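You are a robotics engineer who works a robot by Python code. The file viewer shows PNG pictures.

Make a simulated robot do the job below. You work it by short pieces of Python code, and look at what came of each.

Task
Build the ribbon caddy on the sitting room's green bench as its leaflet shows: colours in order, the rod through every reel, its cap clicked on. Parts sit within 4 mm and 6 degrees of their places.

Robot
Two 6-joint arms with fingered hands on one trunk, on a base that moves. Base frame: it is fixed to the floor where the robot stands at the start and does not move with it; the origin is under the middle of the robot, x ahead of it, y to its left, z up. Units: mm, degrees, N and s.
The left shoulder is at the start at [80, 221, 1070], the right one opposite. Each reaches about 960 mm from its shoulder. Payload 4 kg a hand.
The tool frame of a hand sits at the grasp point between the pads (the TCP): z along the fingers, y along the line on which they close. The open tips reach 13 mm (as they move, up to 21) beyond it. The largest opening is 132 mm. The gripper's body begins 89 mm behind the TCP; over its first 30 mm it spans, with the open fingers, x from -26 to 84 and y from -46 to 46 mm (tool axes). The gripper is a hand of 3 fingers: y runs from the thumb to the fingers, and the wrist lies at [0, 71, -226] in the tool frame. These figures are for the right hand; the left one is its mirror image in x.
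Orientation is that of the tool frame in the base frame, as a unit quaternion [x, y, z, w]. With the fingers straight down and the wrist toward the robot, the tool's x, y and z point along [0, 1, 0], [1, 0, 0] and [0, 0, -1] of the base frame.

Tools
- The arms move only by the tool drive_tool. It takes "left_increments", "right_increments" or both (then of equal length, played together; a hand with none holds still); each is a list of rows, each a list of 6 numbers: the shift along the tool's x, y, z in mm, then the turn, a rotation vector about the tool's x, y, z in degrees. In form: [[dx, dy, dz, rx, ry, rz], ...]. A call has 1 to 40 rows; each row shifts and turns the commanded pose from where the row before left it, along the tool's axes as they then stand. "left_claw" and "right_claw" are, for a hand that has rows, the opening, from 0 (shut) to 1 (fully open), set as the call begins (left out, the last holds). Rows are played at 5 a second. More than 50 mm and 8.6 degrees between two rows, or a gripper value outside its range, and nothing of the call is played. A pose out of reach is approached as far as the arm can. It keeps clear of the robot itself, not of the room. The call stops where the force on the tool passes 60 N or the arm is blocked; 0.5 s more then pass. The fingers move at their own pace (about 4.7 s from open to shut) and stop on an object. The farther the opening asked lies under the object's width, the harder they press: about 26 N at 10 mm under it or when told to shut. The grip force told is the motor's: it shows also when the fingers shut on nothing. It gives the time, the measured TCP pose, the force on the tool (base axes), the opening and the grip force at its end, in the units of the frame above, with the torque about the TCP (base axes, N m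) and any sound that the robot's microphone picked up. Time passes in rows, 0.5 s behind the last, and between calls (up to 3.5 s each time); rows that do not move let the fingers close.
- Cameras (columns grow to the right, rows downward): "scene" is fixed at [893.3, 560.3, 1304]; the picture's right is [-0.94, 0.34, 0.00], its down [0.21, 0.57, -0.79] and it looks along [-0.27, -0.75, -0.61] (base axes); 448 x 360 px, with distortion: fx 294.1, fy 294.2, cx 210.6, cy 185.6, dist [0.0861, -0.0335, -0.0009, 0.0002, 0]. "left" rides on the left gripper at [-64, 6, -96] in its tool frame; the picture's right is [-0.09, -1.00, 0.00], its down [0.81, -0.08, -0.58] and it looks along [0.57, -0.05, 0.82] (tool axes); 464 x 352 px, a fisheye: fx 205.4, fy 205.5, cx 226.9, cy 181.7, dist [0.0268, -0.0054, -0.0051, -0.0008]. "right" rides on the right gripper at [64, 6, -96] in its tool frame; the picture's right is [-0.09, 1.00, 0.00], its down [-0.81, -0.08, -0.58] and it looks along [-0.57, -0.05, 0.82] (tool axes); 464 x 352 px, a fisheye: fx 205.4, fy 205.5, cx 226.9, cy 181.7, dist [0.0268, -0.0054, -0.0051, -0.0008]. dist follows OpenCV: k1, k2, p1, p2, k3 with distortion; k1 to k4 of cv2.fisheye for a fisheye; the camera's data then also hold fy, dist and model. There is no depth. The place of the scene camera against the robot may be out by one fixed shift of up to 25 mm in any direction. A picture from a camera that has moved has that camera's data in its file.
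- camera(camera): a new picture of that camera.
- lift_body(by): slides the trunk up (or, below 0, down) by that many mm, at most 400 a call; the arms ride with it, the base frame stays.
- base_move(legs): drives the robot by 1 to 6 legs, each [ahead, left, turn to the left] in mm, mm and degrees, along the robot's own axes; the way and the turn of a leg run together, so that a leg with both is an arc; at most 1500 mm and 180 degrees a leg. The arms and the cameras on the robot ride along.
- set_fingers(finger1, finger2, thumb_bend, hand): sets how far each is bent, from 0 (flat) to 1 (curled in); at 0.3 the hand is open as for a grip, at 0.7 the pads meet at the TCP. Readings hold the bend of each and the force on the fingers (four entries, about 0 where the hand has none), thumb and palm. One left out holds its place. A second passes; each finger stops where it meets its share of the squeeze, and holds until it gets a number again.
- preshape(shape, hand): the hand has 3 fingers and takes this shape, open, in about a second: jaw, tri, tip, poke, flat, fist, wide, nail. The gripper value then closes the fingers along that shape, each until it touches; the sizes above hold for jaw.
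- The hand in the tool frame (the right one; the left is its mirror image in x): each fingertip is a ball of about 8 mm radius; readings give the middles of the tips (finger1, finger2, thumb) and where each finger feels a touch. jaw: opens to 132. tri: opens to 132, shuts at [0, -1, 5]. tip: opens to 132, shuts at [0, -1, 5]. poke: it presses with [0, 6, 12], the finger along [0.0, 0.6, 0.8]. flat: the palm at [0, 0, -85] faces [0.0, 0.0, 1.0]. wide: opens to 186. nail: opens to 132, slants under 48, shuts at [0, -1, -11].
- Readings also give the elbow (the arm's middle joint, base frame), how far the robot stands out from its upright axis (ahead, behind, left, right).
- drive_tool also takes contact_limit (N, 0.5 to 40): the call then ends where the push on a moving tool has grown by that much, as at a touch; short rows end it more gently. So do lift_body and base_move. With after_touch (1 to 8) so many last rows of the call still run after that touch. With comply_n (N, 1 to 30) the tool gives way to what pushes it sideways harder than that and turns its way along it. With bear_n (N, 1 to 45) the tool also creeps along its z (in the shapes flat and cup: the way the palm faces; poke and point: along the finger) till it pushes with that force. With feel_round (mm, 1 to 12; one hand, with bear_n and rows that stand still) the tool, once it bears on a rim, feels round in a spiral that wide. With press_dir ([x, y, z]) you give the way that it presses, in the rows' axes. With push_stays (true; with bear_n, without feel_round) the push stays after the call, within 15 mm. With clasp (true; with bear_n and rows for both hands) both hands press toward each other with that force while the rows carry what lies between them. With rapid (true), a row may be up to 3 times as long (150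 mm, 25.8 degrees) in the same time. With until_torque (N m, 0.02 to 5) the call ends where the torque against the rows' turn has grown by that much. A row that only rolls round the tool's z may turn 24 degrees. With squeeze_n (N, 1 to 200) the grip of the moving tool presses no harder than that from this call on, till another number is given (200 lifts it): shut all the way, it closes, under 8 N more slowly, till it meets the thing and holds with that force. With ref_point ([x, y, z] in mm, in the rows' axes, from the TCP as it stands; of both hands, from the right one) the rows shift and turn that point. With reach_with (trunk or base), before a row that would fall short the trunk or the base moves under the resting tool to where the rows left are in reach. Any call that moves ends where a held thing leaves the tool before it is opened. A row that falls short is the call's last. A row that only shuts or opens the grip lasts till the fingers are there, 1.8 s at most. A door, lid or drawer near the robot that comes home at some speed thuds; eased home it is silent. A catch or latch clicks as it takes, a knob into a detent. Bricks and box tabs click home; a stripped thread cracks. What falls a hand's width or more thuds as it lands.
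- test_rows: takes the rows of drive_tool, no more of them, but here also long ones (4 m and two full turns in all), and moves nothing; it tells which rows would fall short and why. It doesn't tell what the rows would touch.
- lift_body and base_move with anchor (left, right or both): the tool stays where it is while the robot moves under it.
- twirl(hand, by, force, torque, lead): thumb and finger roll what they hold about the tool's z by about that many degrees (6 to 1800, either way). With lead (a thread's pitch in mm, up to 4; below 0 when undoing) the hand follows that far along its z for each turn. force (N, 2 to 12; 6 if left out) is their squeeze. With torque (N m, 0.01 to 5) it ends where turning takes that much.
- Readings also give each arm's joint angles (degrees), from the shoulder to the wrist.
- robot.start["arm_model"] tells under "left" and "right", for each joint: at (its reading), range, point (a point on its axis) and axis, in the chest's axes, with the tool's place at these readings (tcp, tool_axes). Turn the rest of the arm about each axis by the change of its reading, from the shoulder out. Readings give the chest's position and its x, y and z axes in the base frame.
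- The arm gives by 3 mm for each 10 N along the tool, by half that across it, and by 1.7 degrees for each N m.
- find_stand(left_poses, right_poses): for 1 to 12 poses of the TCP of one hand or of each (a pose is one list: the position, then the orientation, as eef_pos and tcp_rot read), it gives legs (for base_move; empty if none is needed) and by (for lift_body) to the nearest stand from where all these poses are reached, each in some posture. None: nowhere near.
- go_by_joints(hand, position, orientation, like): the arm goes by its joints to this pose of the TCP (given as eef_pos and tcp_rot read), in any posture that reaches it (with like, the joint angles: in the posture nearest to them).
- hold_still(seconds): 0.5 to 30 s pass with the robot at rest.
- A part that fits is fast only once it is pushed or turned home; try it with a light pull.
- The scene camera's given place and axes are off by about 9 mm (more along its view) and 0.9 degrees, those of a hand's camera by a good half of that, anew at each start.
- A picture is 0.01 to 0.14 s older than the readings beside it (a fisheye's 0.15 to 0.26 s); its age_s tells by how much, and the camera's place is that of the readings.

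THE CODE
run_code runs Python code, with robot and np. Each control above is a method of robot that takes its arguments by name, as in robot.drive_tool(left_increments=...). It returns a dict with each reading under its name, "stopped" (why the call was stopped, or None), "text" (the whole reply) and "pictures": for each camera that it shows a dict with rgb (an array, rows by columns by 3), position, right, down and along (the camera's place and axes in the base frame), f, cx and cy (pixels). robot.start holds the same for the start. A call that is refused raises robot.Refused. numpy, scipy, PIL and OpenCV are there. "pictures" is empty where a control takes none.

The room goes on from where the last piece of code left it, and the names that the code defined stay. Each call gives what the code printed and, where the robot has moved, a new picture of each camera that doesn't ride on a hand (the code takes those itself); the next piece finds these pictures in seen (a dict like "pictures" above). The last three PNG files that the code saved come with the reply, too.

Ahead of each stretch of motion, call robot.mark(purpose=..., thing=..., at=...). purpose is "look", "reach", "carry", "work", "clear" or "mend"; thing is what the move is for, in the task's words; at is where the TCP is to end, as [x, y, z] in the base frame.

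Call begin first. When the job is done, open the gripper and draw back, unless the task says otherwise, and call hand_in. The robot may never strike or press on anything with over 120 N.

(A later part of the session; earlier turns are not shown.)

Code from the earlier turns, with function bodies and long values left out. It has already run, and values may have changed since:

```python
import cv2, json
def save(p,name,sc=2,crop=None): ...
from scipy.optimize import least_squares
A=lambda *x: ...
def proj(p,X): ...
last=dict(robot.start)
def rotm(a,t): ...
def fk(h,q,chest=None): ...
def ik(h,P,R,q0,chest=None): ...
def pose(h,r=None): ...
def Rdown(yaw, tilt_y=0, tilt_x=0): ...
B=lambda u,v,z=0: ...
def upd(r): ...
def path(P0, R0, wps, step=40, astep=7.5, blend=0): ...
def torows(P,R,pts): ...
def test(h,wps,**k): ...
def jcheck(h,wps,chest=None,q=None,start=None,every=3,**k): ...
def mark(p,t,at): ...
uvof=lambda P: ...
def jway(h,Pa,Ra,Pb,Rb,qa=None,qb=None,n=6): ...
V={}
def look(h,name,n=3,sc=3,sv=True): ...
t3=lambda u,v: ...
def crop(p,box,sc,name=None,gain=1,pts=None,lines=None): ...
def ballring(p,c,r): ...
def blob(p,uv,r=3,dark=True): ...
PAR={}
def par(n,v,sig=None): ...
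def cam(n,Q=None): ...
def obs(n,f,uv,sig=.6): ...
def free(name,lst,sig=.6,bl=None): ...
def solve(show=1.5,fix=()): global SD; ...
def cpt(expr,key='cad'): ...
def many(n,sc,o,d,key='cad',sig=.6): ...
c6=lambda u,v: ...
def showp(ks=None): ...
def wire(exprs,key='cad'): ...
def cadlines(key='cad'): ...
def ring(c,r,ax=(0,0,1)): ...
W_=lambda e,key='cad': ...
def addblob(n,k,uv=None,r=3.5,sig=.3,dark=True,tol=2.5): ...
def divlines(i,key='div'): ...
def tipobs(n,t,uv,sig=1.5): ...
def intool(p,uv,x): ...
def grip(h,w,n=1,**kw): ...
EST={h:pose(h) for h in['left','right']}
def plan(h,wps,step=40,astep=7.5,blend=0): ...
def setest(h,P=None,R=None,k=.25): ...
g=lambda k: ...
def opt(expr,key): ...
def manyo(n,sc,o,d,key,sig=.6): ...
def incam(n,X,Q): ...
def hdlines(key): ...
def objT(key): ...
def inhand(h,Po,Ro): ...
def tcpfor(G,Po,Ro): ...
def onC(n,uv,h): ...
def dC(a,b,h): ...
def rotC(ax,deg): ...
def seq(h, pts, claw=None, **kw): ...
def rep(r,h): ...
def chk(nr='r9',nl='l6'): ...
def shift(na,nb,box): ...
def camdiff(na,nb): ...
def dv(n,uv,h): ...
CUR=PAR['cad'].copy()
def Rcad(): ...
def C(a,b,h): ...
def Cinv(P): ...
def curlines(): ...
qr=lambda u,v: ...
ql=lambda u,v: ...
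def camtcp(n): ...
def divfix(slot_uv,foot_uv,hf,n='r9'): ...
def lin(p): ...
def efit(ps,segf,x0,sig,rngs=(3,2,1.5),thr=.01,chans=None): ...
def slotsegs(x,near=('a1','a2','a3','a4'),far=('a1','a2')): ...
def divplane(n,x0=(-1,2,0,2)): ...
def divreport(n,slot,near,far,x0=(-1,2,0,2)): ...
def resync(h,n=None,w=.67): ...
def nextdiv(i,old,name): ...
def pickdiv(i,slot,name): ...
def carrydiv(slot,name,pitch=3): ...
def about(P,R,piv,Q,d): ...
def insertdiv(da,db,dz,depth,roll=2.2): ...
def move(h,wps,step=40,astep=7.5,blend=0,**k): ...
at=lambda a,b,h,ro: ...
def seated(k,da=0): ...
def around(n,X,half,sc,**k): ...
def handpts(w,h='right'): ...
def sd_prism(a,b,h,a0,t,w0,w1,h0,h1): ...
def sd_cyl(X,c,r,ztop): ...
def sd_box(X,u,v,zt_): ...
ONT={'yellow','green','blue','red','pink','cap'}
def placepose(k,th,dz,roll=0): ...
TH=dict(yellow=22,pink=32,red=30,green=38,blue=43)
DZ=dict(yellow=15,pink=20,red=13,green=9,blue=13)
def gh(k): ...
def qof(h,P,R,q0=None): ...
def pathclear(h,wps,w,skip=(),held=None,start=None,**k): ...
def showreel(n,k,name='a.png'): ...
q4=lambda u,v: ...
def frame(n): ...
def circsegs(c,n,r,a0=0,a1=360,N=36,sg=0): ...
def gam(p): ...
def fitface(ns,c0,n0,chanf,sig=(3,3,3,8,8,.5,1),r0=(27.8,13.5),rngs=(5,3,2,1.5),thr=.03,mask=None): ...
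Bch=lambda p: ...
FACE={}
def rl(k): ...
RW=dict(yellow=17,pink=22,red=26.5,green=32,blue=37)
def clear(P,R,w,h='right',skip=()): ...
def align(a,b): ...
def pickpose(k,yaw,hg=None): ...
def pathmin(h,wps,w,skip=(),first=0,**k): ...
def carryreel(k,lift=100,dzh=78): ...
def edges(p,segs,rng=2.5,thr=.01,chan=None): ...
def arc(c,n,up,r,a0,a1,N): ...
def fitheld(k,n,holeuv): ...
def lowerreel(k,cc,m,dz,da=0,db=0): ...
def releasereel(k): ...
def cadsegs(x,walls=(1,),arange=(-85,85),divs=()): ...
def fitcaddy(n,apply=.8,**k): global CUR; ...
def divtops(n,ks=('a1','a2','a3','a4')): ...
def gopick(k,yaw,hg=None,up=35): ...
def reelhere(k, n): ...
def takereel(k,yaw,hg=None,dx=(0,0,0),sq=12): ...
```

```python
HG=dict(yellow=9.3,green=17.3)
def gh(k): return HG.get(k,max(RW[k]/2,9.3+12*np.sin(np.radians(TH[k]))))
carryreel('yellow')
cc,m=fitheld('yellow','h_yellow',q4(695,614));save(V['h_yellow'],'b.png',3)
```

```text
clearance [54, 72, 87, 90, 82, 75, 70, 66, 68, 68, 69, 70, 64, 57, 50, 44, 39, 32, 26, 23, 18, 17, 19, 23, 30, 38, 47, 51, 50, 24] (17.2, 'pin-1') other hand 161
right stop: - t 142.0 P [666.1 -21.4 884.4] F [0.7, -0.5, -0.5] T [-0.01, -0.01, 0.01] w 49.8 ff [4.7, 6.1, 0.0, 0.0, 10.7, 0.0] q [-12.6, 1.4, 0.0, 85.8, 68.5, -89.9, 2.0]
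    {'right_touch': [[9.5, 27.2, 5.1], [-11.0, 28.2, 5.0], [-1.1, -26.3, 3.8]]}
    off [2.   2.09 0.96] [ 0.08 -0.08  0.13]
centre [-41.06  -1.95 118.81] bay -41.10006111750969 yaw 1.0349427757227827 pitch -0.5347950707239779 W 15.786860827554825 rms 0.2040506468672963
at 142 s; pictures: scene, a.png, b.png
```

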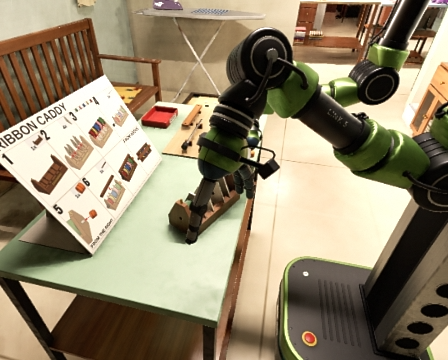

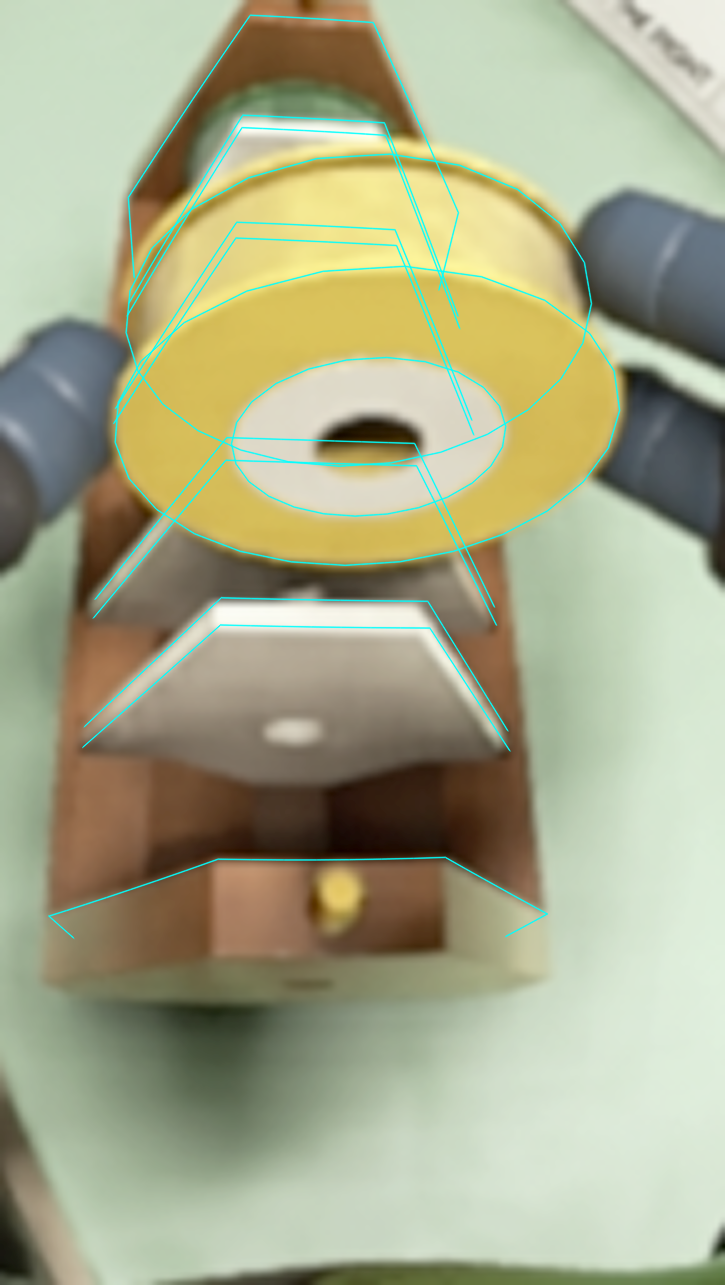

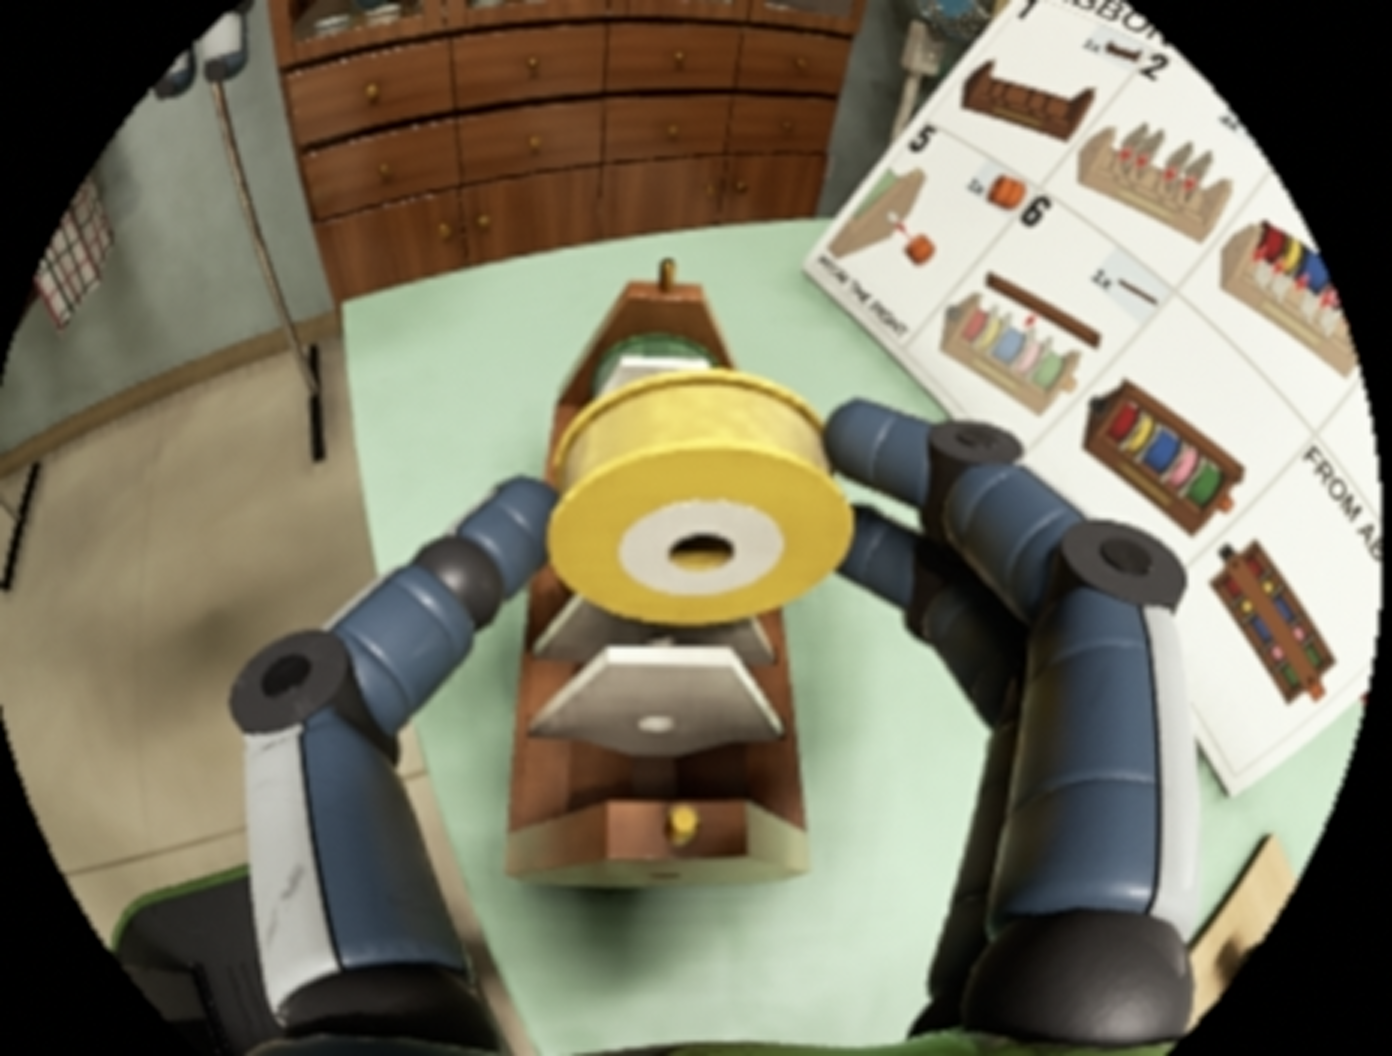

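```python
print(Cinv(V['h_yellow']['P']),Cinv(camtcp('h_yellow')))
lowerreel('yellow',cc,m,14,0,-.3)
```

```text
[-42.53   0.51 124.36] [-44.61   0.62 122.85]
[(0.6, 'a1', 25), (3.8, 'a2', 48), (10.1, 'wall-1', 41)] [(6.3, 'a1', 25), (8.0, 'a2', 48), (12.0, 'wall-1', 42)]
right stop: - t 145.2 P [664.3 -22.9 822.7] F [0.1, 0.2, -0.1] T [0.0, 0.01, -0.02] w 49.7 ff [5.0, 6.0, 0.0, 0.0, 10.9, 0.0] q [-12.7, 3.0, 0.0, 73.1, 69.6, -84.6, -8.2]
    {'right_touch': [[10.4, 27.2, 5.0], [-10.5, 28.0, 4.8], [-0.9, -26.4, 4.3]]}
reel above seat by 14.020285775317348
at 145 s; pictures: scene, a.png
```

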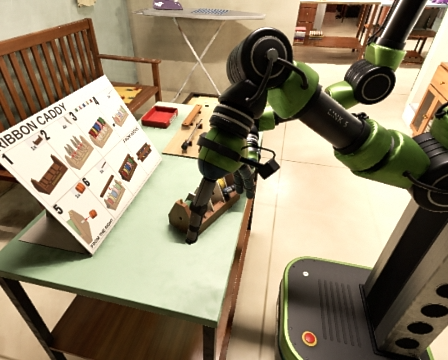

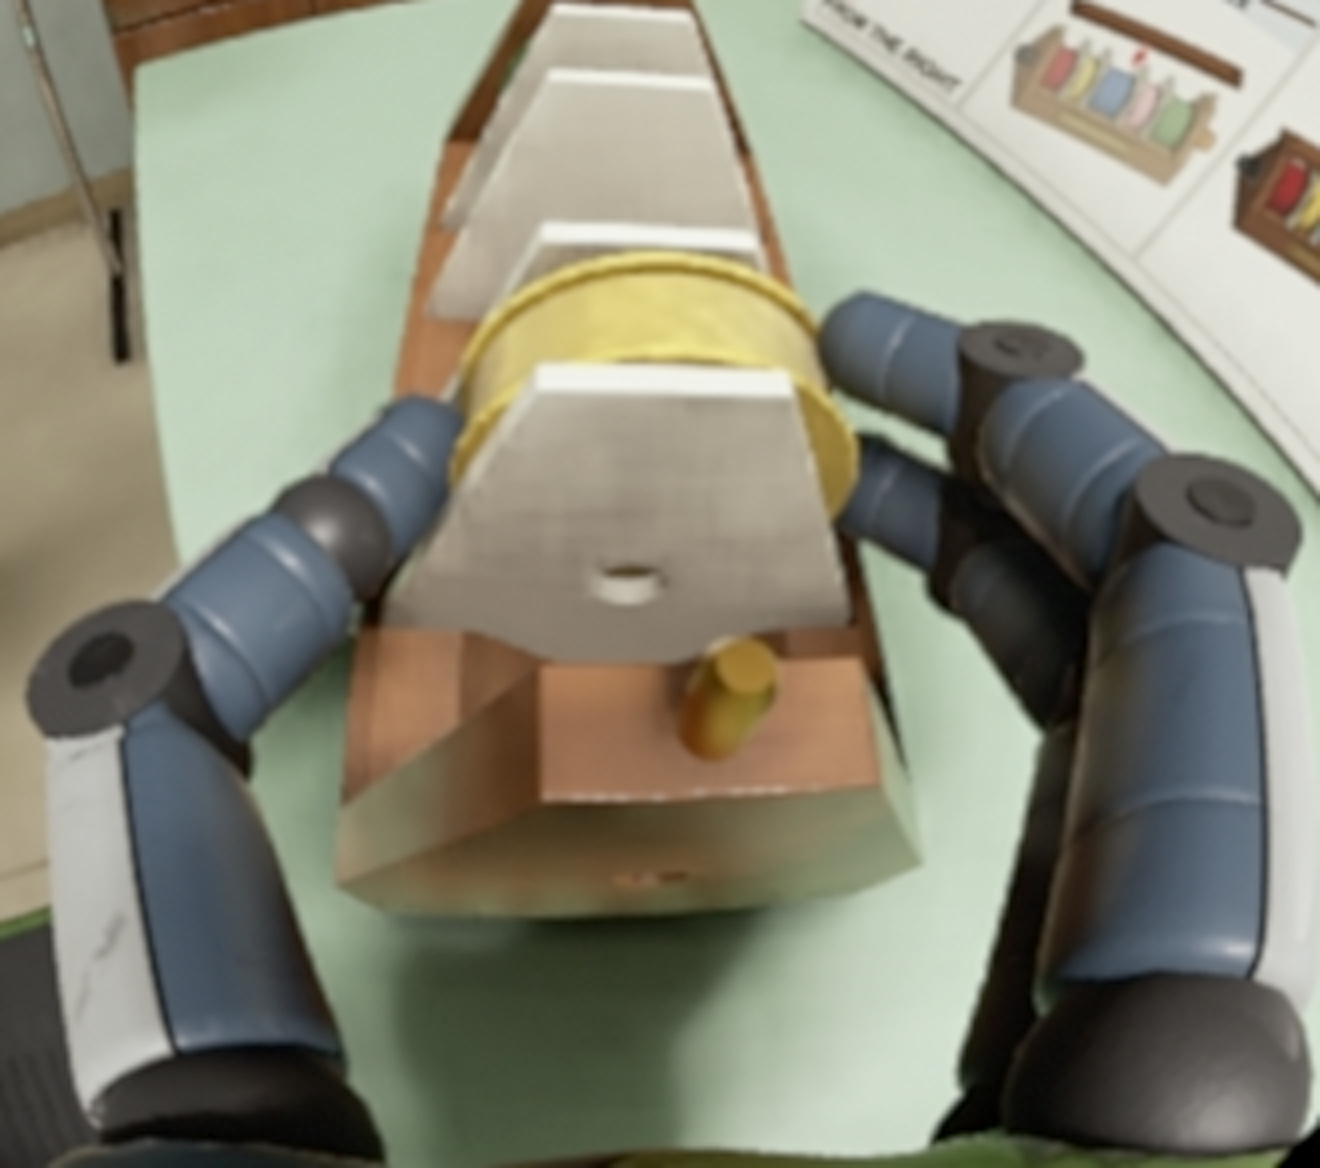

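```python
releasereel('yellow')
for k in['blue','red','pink']: FACE[k]=(PAR[k].copy(),A(0,0,1))
P,R=pickpose('blue',40);print(clear(P,R,70,skip=('blue',))[:3])
gopick('blue',40,up=42);dx=reelhere('blue','k_blue')
```

```text
right stop: - t 148.0 P [665.  -22.6 893.3] F [0.4, 0.6, -0.5] T [0.01, -0.03, 0.01] w 66.7 ff [0.0, 0.0, 0.0, 0.0, 0.1, 0.0] q [-12.6, 0.3, 0.0, 88.4, 68.8, -89.2, 3.8]
[(2.3, 'mat', 0), (10.3, 'table', 0), (36.5, 'cap', 57)]
clearance [34, 39, 40, 36, 38, 46, 58, 74, 93, 107, 104, 93, 87, 85, 85, 85, 69, 41, 12] (12.2, 'blue') other hand 170
Traceback (most recent call last):
  File "code73", line 5, in <module>
    gopick('blue',40,up=42);dx=reelhere('blue','k_blue')
    ~~~~~~^^^^^^^^^^^^^^^^^
  File "code68", line 29, in gopick
    mark('reach',k+' reel',Pk);r=move('right',wps,step=36,astep=8.3,blend=40,claw=70/132,wait=1)
                                 ~~~~^^^^^^^^^^^^^^^^^^^^^^^^^^^^^^^^^^^^^^^^^^^^^^^^^^^^^^^^^^^
  File "code51", line 7, in move
    if 'every row is in reach' not in t: raise Exception(t[:500])
                                         ^^^^^^^^^^^^^^^^^^^^^^^^
Exception: right hand would fall short: row 9 (row 9: joint 5 at its end (1 is at the shoulder); short by 17.0 mm and 8.0 degrees; another posture of the arm reaches the last pose; with reach_with the robot looks for a place from which the rows are in reach)
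right fingertips at the last pose, as now bent (base frame): [[542.0, -213.0, 821.0], [554.0, -226.0, 837.0], [483.0, -273.0, 830.0]]
at 148 s; pictures: scene, b.png
```

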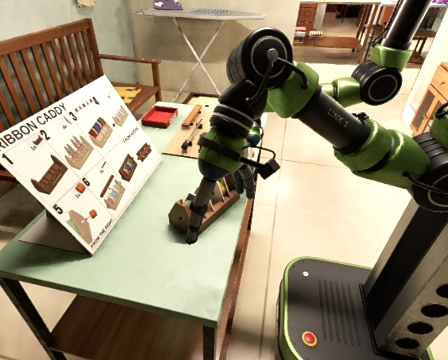

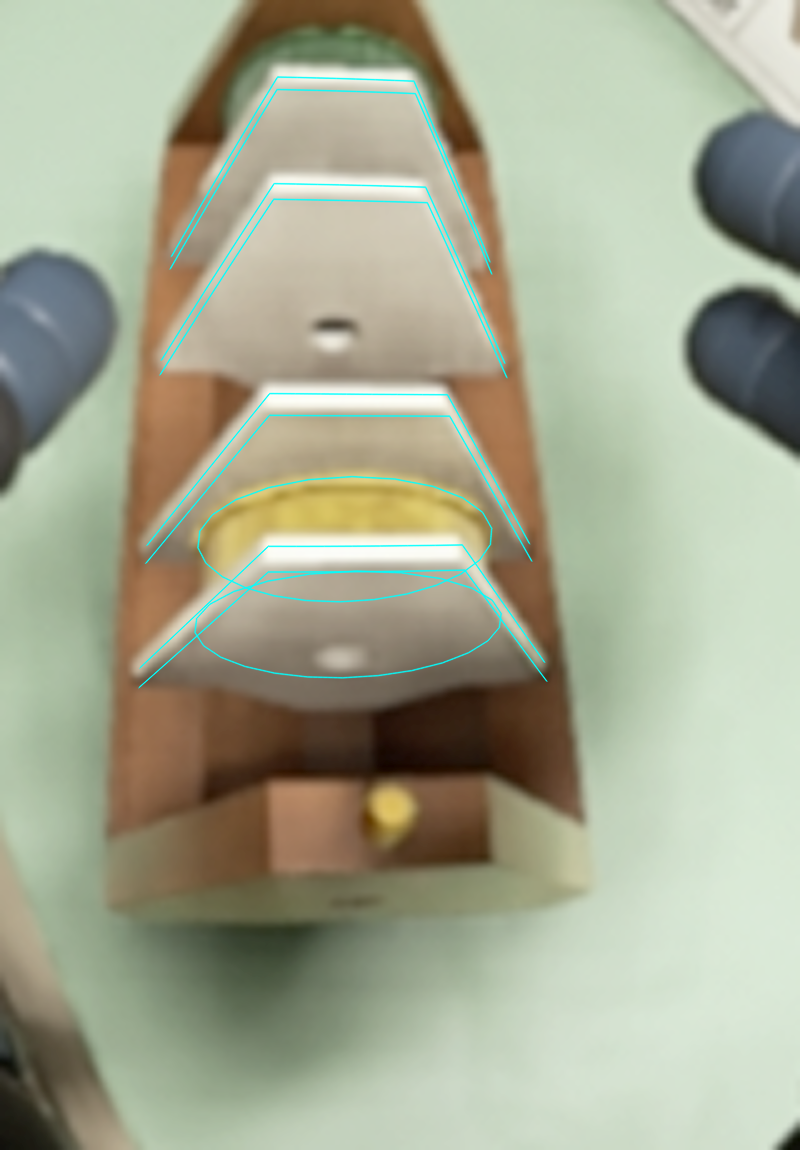

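```python
def arcway(h,Pa,Ra,Pb,Rb,bump=30,n=8,qb=None,qa=None,side=(0,0,0),ex=.8):
    qa,_=ik(h,Pa,Ra,last[h+'_joint angles'] if qa is None else qa);qb=qof(h,Pb,Rb,qa) if qb is None else ik(h,Pb,Rb,qb)[0];wps=[]
    for i in range(1,n):
        t=i/n;q=qa+(qb-qa)*t;p=Pa+(Pb-Pa)*t+(A(0,0,bump)+A(side))*np.sin(np.pi*t**ex)
        def f(x):
            qq=q.copy();qq[[0,1,3]]=x;return fk(h,qq)[0]-p
        q[[0,1,3]]=least_squares(f,q[[0,1,3]]).x;wps.append((p,fk(h,q)[1]))
    return wps+[(A(Pb),Rb)]
def gopick(k,yaw,hg=None,up=35,bump=35):
    Pk,Rk=pickpose(k,yaw,hg);P,R=EST['right'];wps=arcway('right',P,R,Pk+A(0,0,100),Rk,bump)+[(Pk+A(0,0,up),Rk)]
    assert pathmin('right',wps,70,step=36,astep=8.3,blend=40)>10
    mark('reach',k+' reel',Pk);r=move('right',wps,step=36,astep=8.3,blend=40,claw=70/132,wait=1)
    look('right','k_'+k,n=4,sv=False);resync('right','k_'+k);showreel('k_'+k,k)
def carryreel(k,lift=85,dzh=78):
    ONT.discard(k);P,R=EST['right'];Pb,Rb=placepose(k,TH[k],dzh+30,-10);Pc,_=placepose(k,TH[k],dzh,-10)
    P1=P+A(0,0,lift);wps=[(P1,R)]+arcway('right',P1,R,Pb,Rb,28,ex=1)+[(Pc,Rb)]
    assert pathmin('right',wps,52,first=1,step=32,blend=40)>15
    mark('carry',k+' reel',placepose(k,TH[k],DZ[k],-10)[0])
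    r=move('right',wps,step=32,blend=40,wait=1)
    look('right','h_'+k,n=5,sv=False);resync('right','h_'+k);print(Cinv(V['h_'+k]['P']),Cinv(camtcp('h_'+k)))
gopick('blue',40,up=42,bump=25);dx=reelhere('blue','k_blue')
```

```text
clearance [29, 30, 22, 15, 18, 32, 49, 66, 87, 93, 78, 68, 63, 63, 65, 67, 67, 42, 12] (12.2, 'blue') other hand 174
right stop: - t 152.4 P [ 513.7 -240.9  832.7] F [0.1, -0.6, 0.5] T [0.03, -0.01, -0.01] w 69.2 ff [0.0, 0.0, 0.0, 0.0, 0.0, 0.0] q [-27.5, -9.7, 0.0, 101.5, -56.1, -95.4, -32.8]
    off [-0.4   3.    1.09] [-0.09 -0.3   0.19]
seen offset [-0.86  0.18  0.38] 0.358902222103889
at 152 s; pictures: scene, a.png
```

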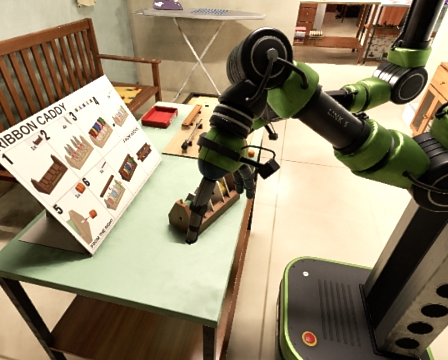

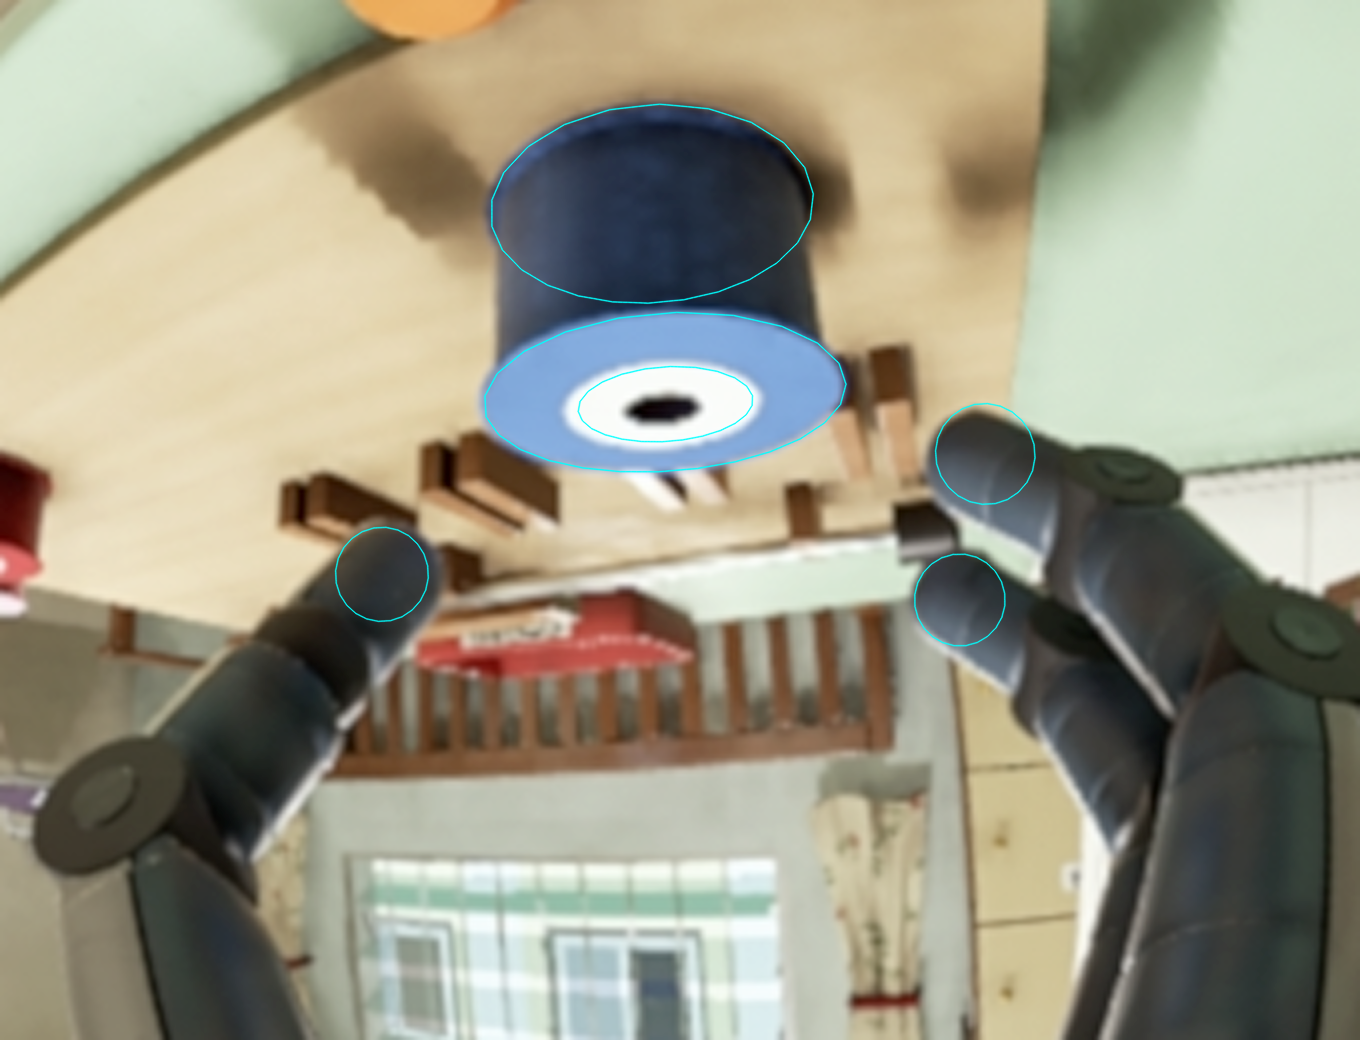

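```python
r=takereel('blue',40,dx=dx)
assert min(r['right_finger forces'][:2])>3 and 47<r['right_grip_width']<55
carryreel('blue')
def holeguess(k,n):
    p=cam(n);th=np.radians(TH[k]);R=p['R'];return proj(p,camtcp(n)+R@A(-.5,1.6,5.5)-R@A(np.sin(th),0,np.cos(th))*(RW[k]-gh(k)))[0]
cc,m=fitheld('blue','h_blue',holeguess('blue','h_blue'));print(divtops('h_blue',('a1','a2')))
```

```text
[(2.3, 'mat', 0), (10.3, 'table', 0)]
right stop: - t 153.9 P [ 511.7 -248.3  789.5] F [-0.4, 0.0, 0.4] T [-0.01, 0.0, 0.04] w 64.5 ff [0.1, 0.0, 0.0, 0.1, 0.0, 0.0] q [-26.3, -8.7, 0.0, 93.5, -55.8, -90.5, -27.5]
    off [-0.39 -3.61 -0.11] [-0.01 -0.22  0.08]
right stop: - t 155.2 P [ 511.9 -248.   789.4] F [-0.3, 0.26, 0.3] T [0.01, 0.0, -0.01] w 50.4 ff [5.7, 5.5, 0.0, 0.0, 10.9, 0.0] q [-26.4, -8.7, 0.0, 93.5, -55.8, -90.4, -27.5]
    {'right_touch': [[10.4, 27.7, 5.9], [-11.0, 28.3, 4.2], [1.4, -26.2, 3.4]]}
[[12.4, 34.0, 4.3], [-11.8, 32.6, 5.4], [0.2, -32.1, 2.1]] [0.54, 0.55, 0.55]
clearance [63, 85, 93, 95, 98, 104, 106, 102, 94, 93, 72, 56, 44, 33, 30, 36, 46, 48, 49, 51, 27] (27.2, 'a2') other hand 137
right stop: - t 160.2 P [696.3  -5.2 884.9] F [0.0, 0.0, 0.2] T [0.01, 0.02, -0.02] w 50.3 ff [6.0, 5.5, 0.0, 0.0, 11.3, 0.0] q [-22.2, 8.3, 0.0, 90.5, 51.2, -92.7, 31.8]
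    {'right_touch': [[11.3, 28.8, 6.6], [-10.9, 27.7, 3.7], [0.5, -26.3, 3.4]]}
    off [ 0.91 -1.28 -0.05] [ 0.09  0.19 -0.14]
[ -8.32  -1.53 124.86] [ -8.67  -1.77 125.22]
centre [ -5.91  -4.   121.09] bay -5.12438816027889 yaw 1.231614583127383 pitch -0.6256373003624264 W 38.35013441593373 rms 0.3580382443601923
{'a1': -0.6, 'a2': 6.3}
at 160 s; pictures: scene, b.png, a.png
```

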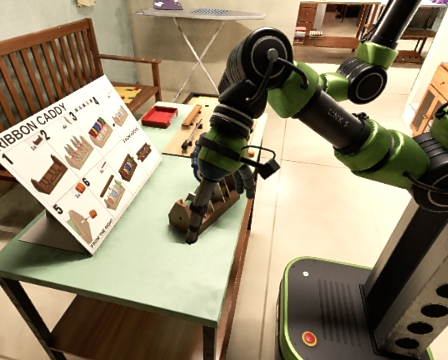

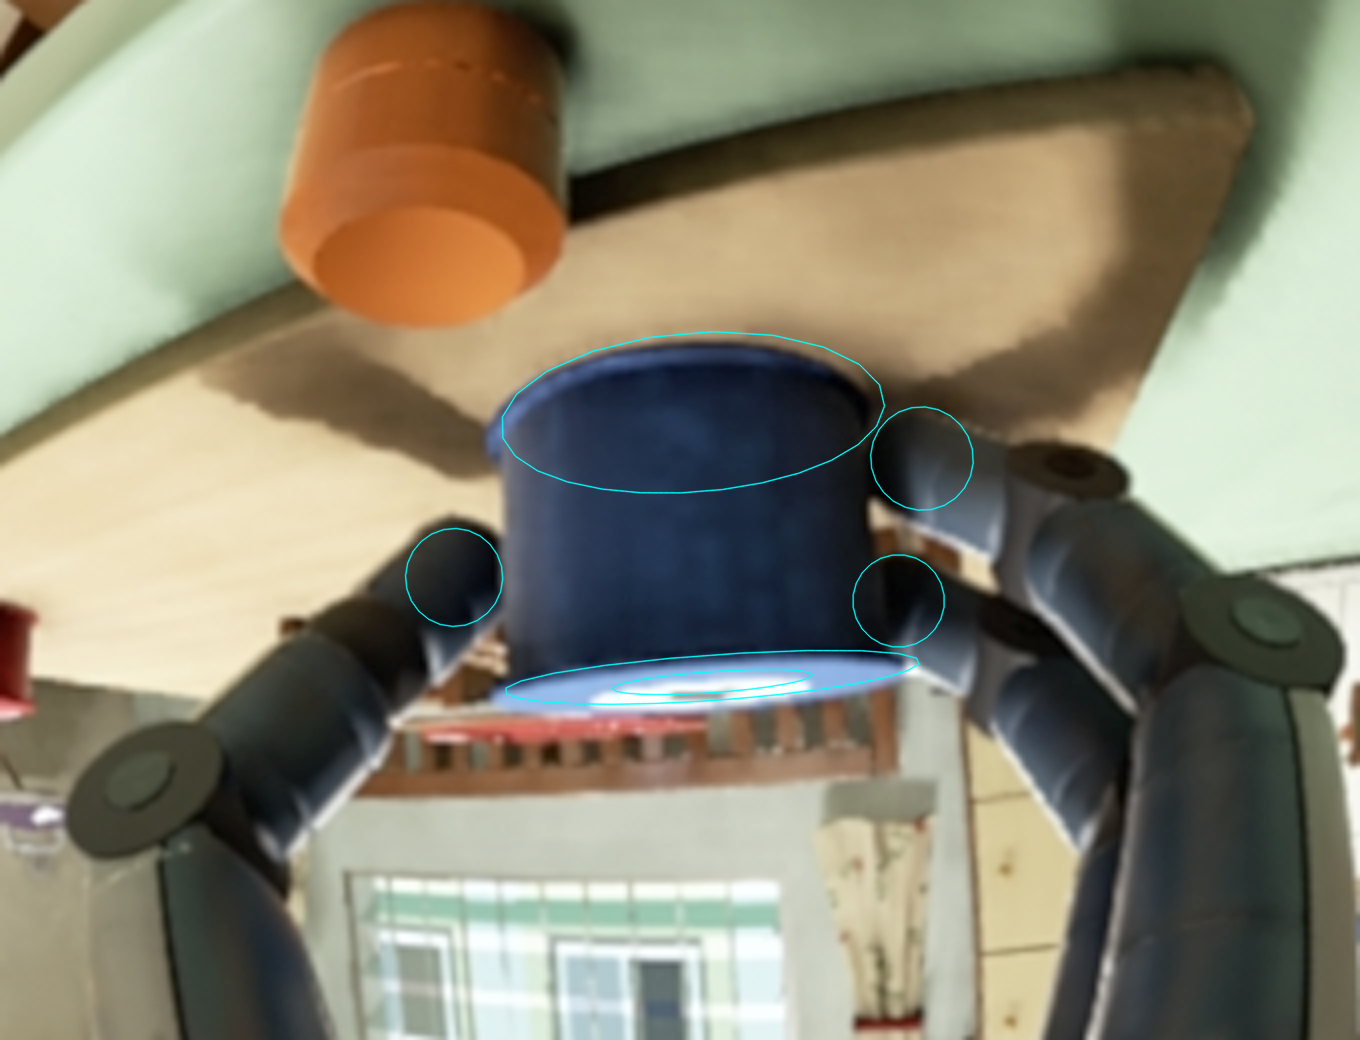

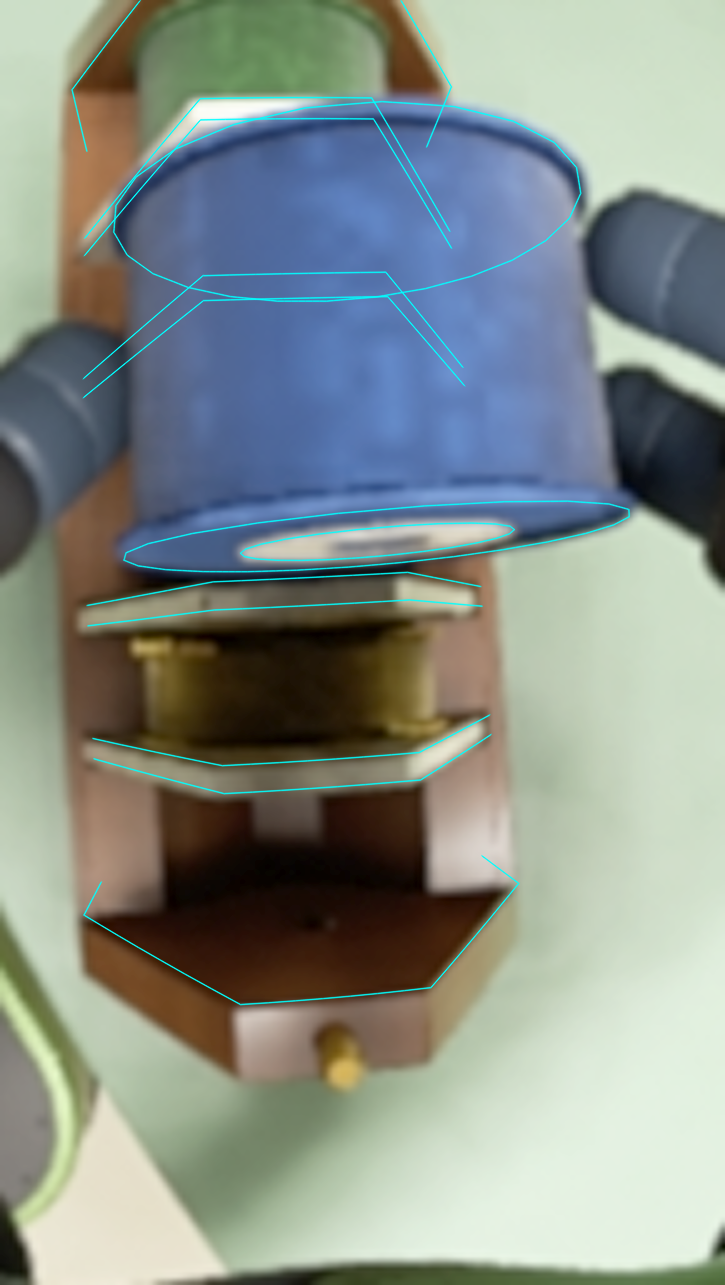

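```python
lowerreel('blue',cc,m,13,-.6,1.2)
```

```text
[(2.0, 'a2', 27), (2.6, 'pin-1', 87), (7.2, 'a3', 0)] [(2.6, 'pin-1', 87), (6.9, 'a2', 26), (11.5, 'a3', 0)]
right stop: - t 163.7 P [693.6   0.1 819.9] F [-0.9, -0.4, 0.2] T [0.02, -0.01, -0.01] w 50.0 ff [5.6, 5.8, 0.0, 0.1, 11.2, 0.1] q [-22.9, 7.4, 0.0, 80.5, 51.7, -83.9, 24.0]
    {'right_touch': [[10.8, 28.1, 6.0], [-11.2, 27.1, 4.2], [1.2, -26.4, 3.3]]}
reel above seat by 12.796933820037452
at 164 s; pictures: scene, a.png
```

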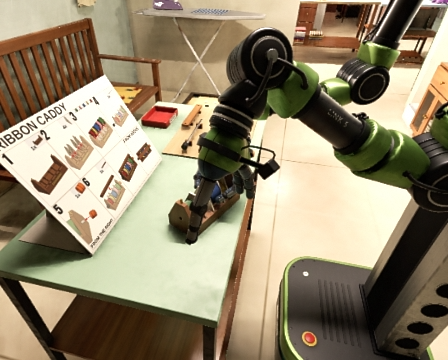

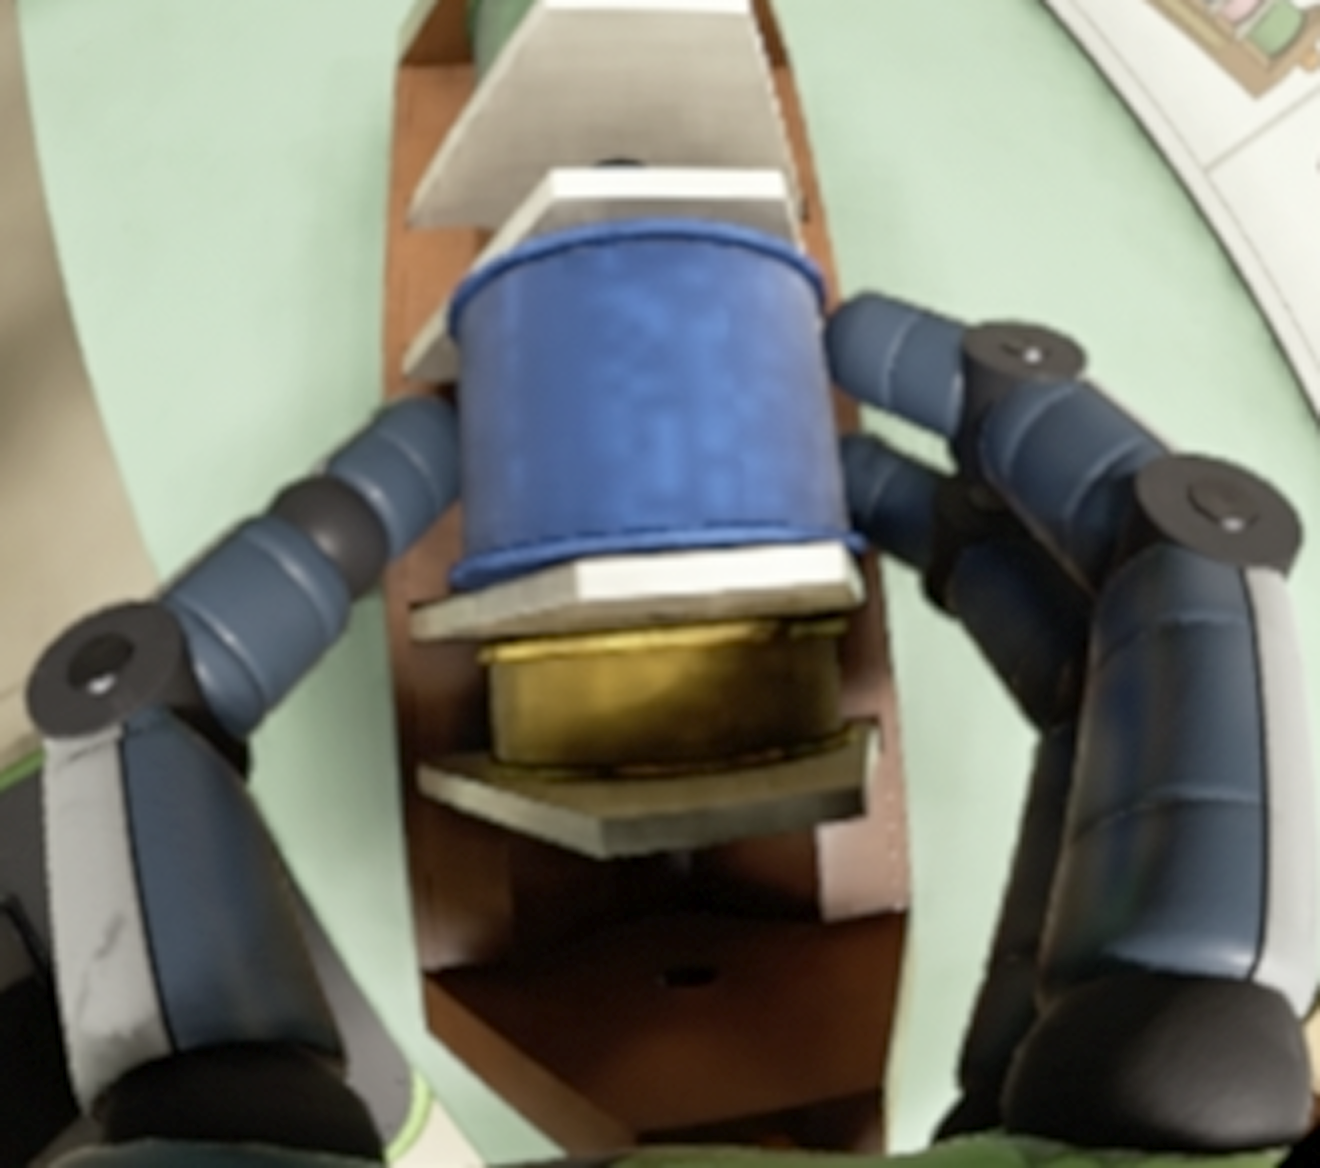

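```python
releasereel('blue');print(divtops('u_blue'))
TH['red']=28;RW['red']=27;RW['blue']=37.5;RW['green']=32.3
P,R=pickpose('red',18);print(clear(P,R,70,skip=('red',))[:3])
gopick('red',18,up=40,bump=30);dx=reelhere('red','k_red')
```

```text
right stop: - t 166.5 P [693.7  -0.3 891.7] F [-0.3, 0.0, -0.8] T [0.0, 0.0, 0.03] w 66.9 ff [0.0, 0.0, 0.0, 0.0, 0.1, 0.1] q [-22.8, 6.9, 0.0, 93.0, 51.3, -91.5, 33.3]
{'a1': 0.2, 'a2': 0.4, 'a3': 0.4, 'a4': 1.2}
[(0.4, 'mat', 0), (8.4, 'table', 0), (46.8, 'pink', 48)]
clearance [27, 28, 16, 24, 54, 87, 106, 102, 94, 97, 102, 102, 88, 76, 75, 74, 48, 17] (16.8, 'pin-1') other hand 158
right stop: - t 171.0 P [ 382.4 -426.2  826.5] F [-0.3, -0.7, 0.2] T [0.0, -0.02, -0.01] w 69.2 ff [0.0, 0.1, 0.0, 0.0, 0.0, 0.0] q [10.9, -2.2, 0.0, 98.9, -47.6, -93.9, -55.9]
    off [0.31 0.64 0.52] [-0.19  0.1  -0.01]
seen offset [ 1.77 -1.69  0.75] 0.36263731321703246
at 171 s; pictures: scene, b.png, a.png
```

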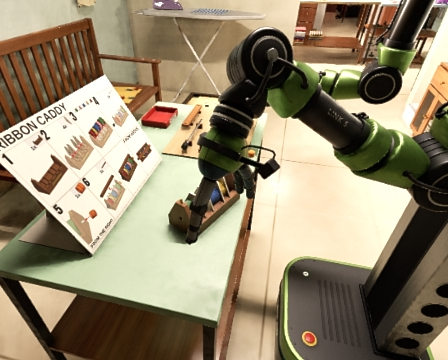

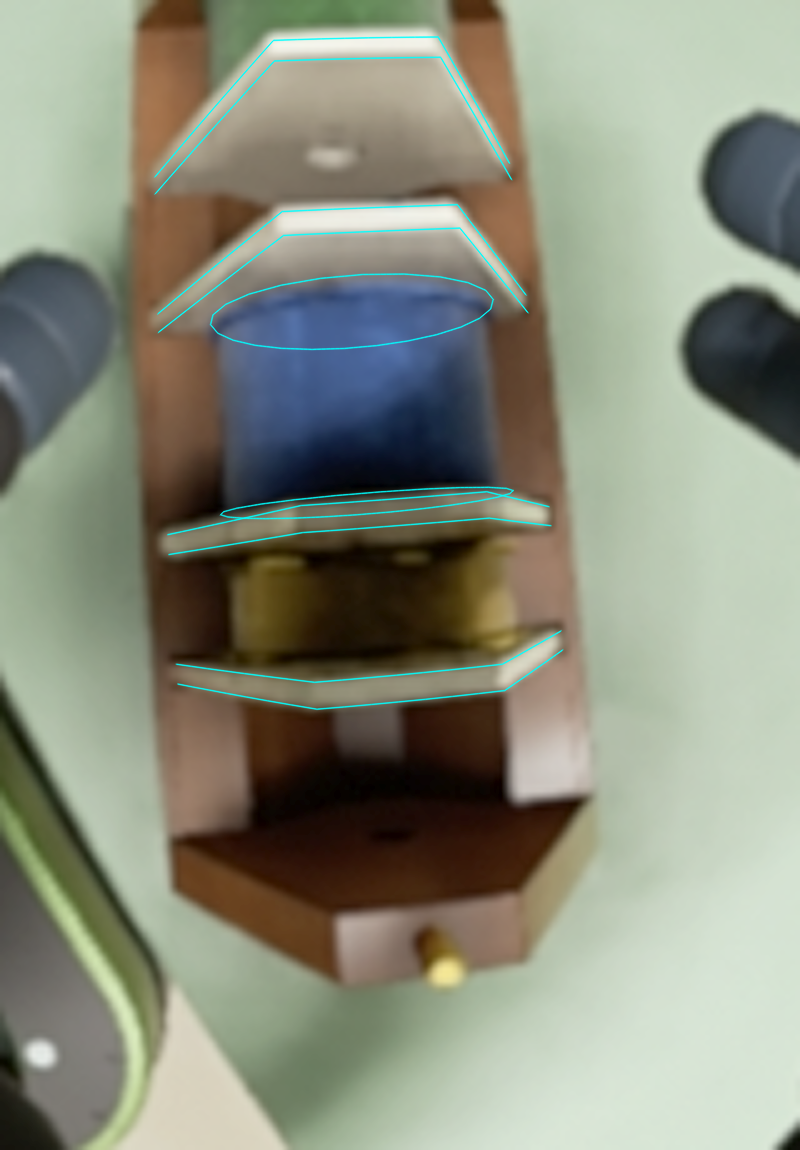

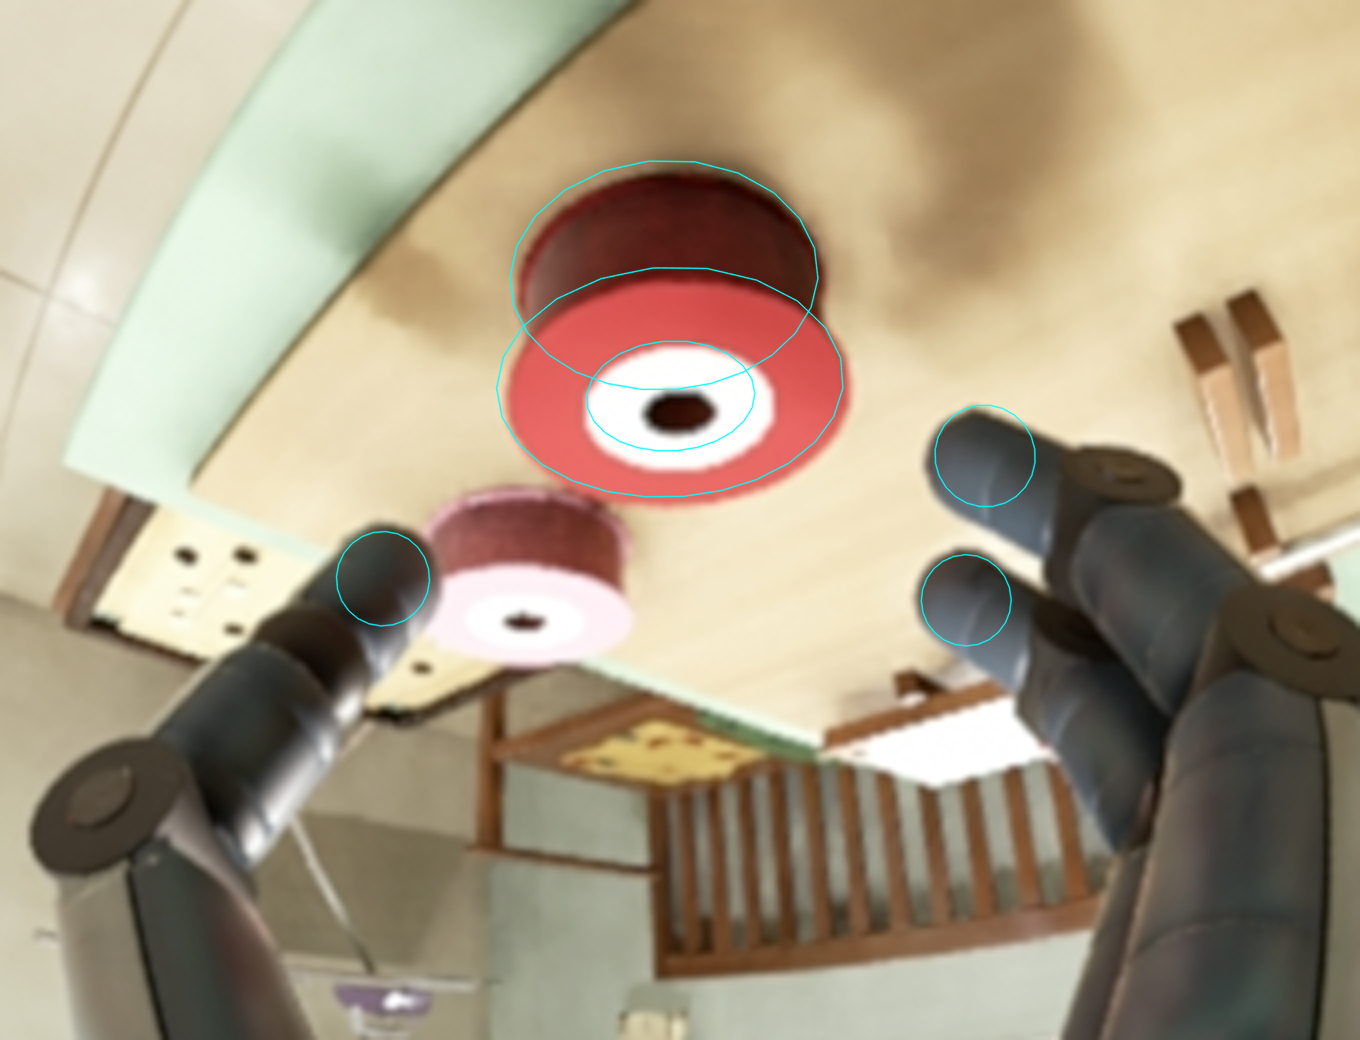

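```python
obs('k_red','red',q4(680,412),.4);obs('k_red','pink',q4(524,621),.4);obs('k_blue','blue',q4(662,409),.4)
solve(show=2.5);showp(['cam_right','zt','red','pink','blue'])
for k in['red','pink']: FACE[k]=(PAR[k].copy(),A(0,0,1))
dx=reelhere('red','k_red')
r=takereel('red',18,dx=dx)
assert min(r['right_finger forces'][:2])>3 and 47<r['right_grip_width']<55
carryreel('red')
cc,m=fitheld('red','h_red',holeguess('red','h_red'))
```

```text
rms 0.5658814344199101
cam_right [-2.03  1.52  2.74 -0.43  0.37 -0.32] [0.3  0.76 0.72 0.07 0.07 0.07]
zt [760.33] [1.12]
red [ 383.75 -428.95  795.43] [0.53 0.46 0.98]
pink [ 366.65 -521.32  790.11] [0.6  0.58 1.01]
blue [ 515.61 -246.77  805.1 ] [0.39 0.34 0.9 ]
seen offset [-0.08 -0.29 -0.09] 0.3049672461363288
[(1.8, 'mat', 0), (9.8, 'table', 0)]
right stop: - t 172.6 P [ 382.8 -428.   787.6] F [0.1, -0.6, 1.0] T [-0.03, -0.04, 0.01] w 64.8 ff [1.0, 0.0, 0.1, 0.0, 0.0, 0.0] q [11.1, -1.5, 0.0, 91.7, -47.5, -89.3, -51.1]
    {'right_touch': [[15.9, 42.2, 13.9], None, None]}
    off [ 0.74 -0.45  0.27] [-0.08  0.02 -0.07]
right stop: - t 174.0 P [ 382.7 -428.   787.6] F [0.58, 0.05, 1.85] T [0.05, -0.06, -0.01] w 49.7 ff [6.8, 5.7, 0.0, 0.1, 10.5, 0.1] q [11.2, -1.5, 0.0, 91.8, -47.3, -89.2, -51.2]
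    {'right_touch': [[11.1, 30.9, 8.6], [-10.7, 28.0, 4.1], [-0.1, -24.3, 3.4]]}
[[11.7, 34.7, 5.2], [-11.1, 33.3, 5.3], [-0.8, -32.7, 3.9]] [0.54, 0.55, 0.56]
clearance [62, 84, 95, 97, 100, 102, 105, 108, 107, 101, 103, 109, 118, 111, 89, 66, 48, 39, 40, 47, 26] (26.2, 'a1') other hand 187
right stop: - t 179.1 P [641.6 -40.1 886.4] F [0.0, 0.4, 0.0] T [0.0, 0.0, 0.03] w 49.4 ff [5.6, 5.9, 0.0, 0.0, 11.9, 0.0] q [-10.7, -1.2, 0.0, 94.0, 62.3, -94.5, 11.2]
    {'right_touch': [[10.7, 28.9, 5.6], [-10.4, 26.2, 5.3], [-0.7, -26.2, 2.5]]}
    off [ 3.41 -0.77  2.1 ] [ 0.   -0.02  0.04]
[-73.19  -2.57 126.07] [-76.39  -3.54 125.78]
centre [-70.49  -5.98 124.86] bay -71.71894397006844 yaw 0.50817566382504 pitch -0.9570300654201728 W 27.02086556648027 rms 0.24654024391824644
at 179 s; pictures: scene, b.png, a.png
```

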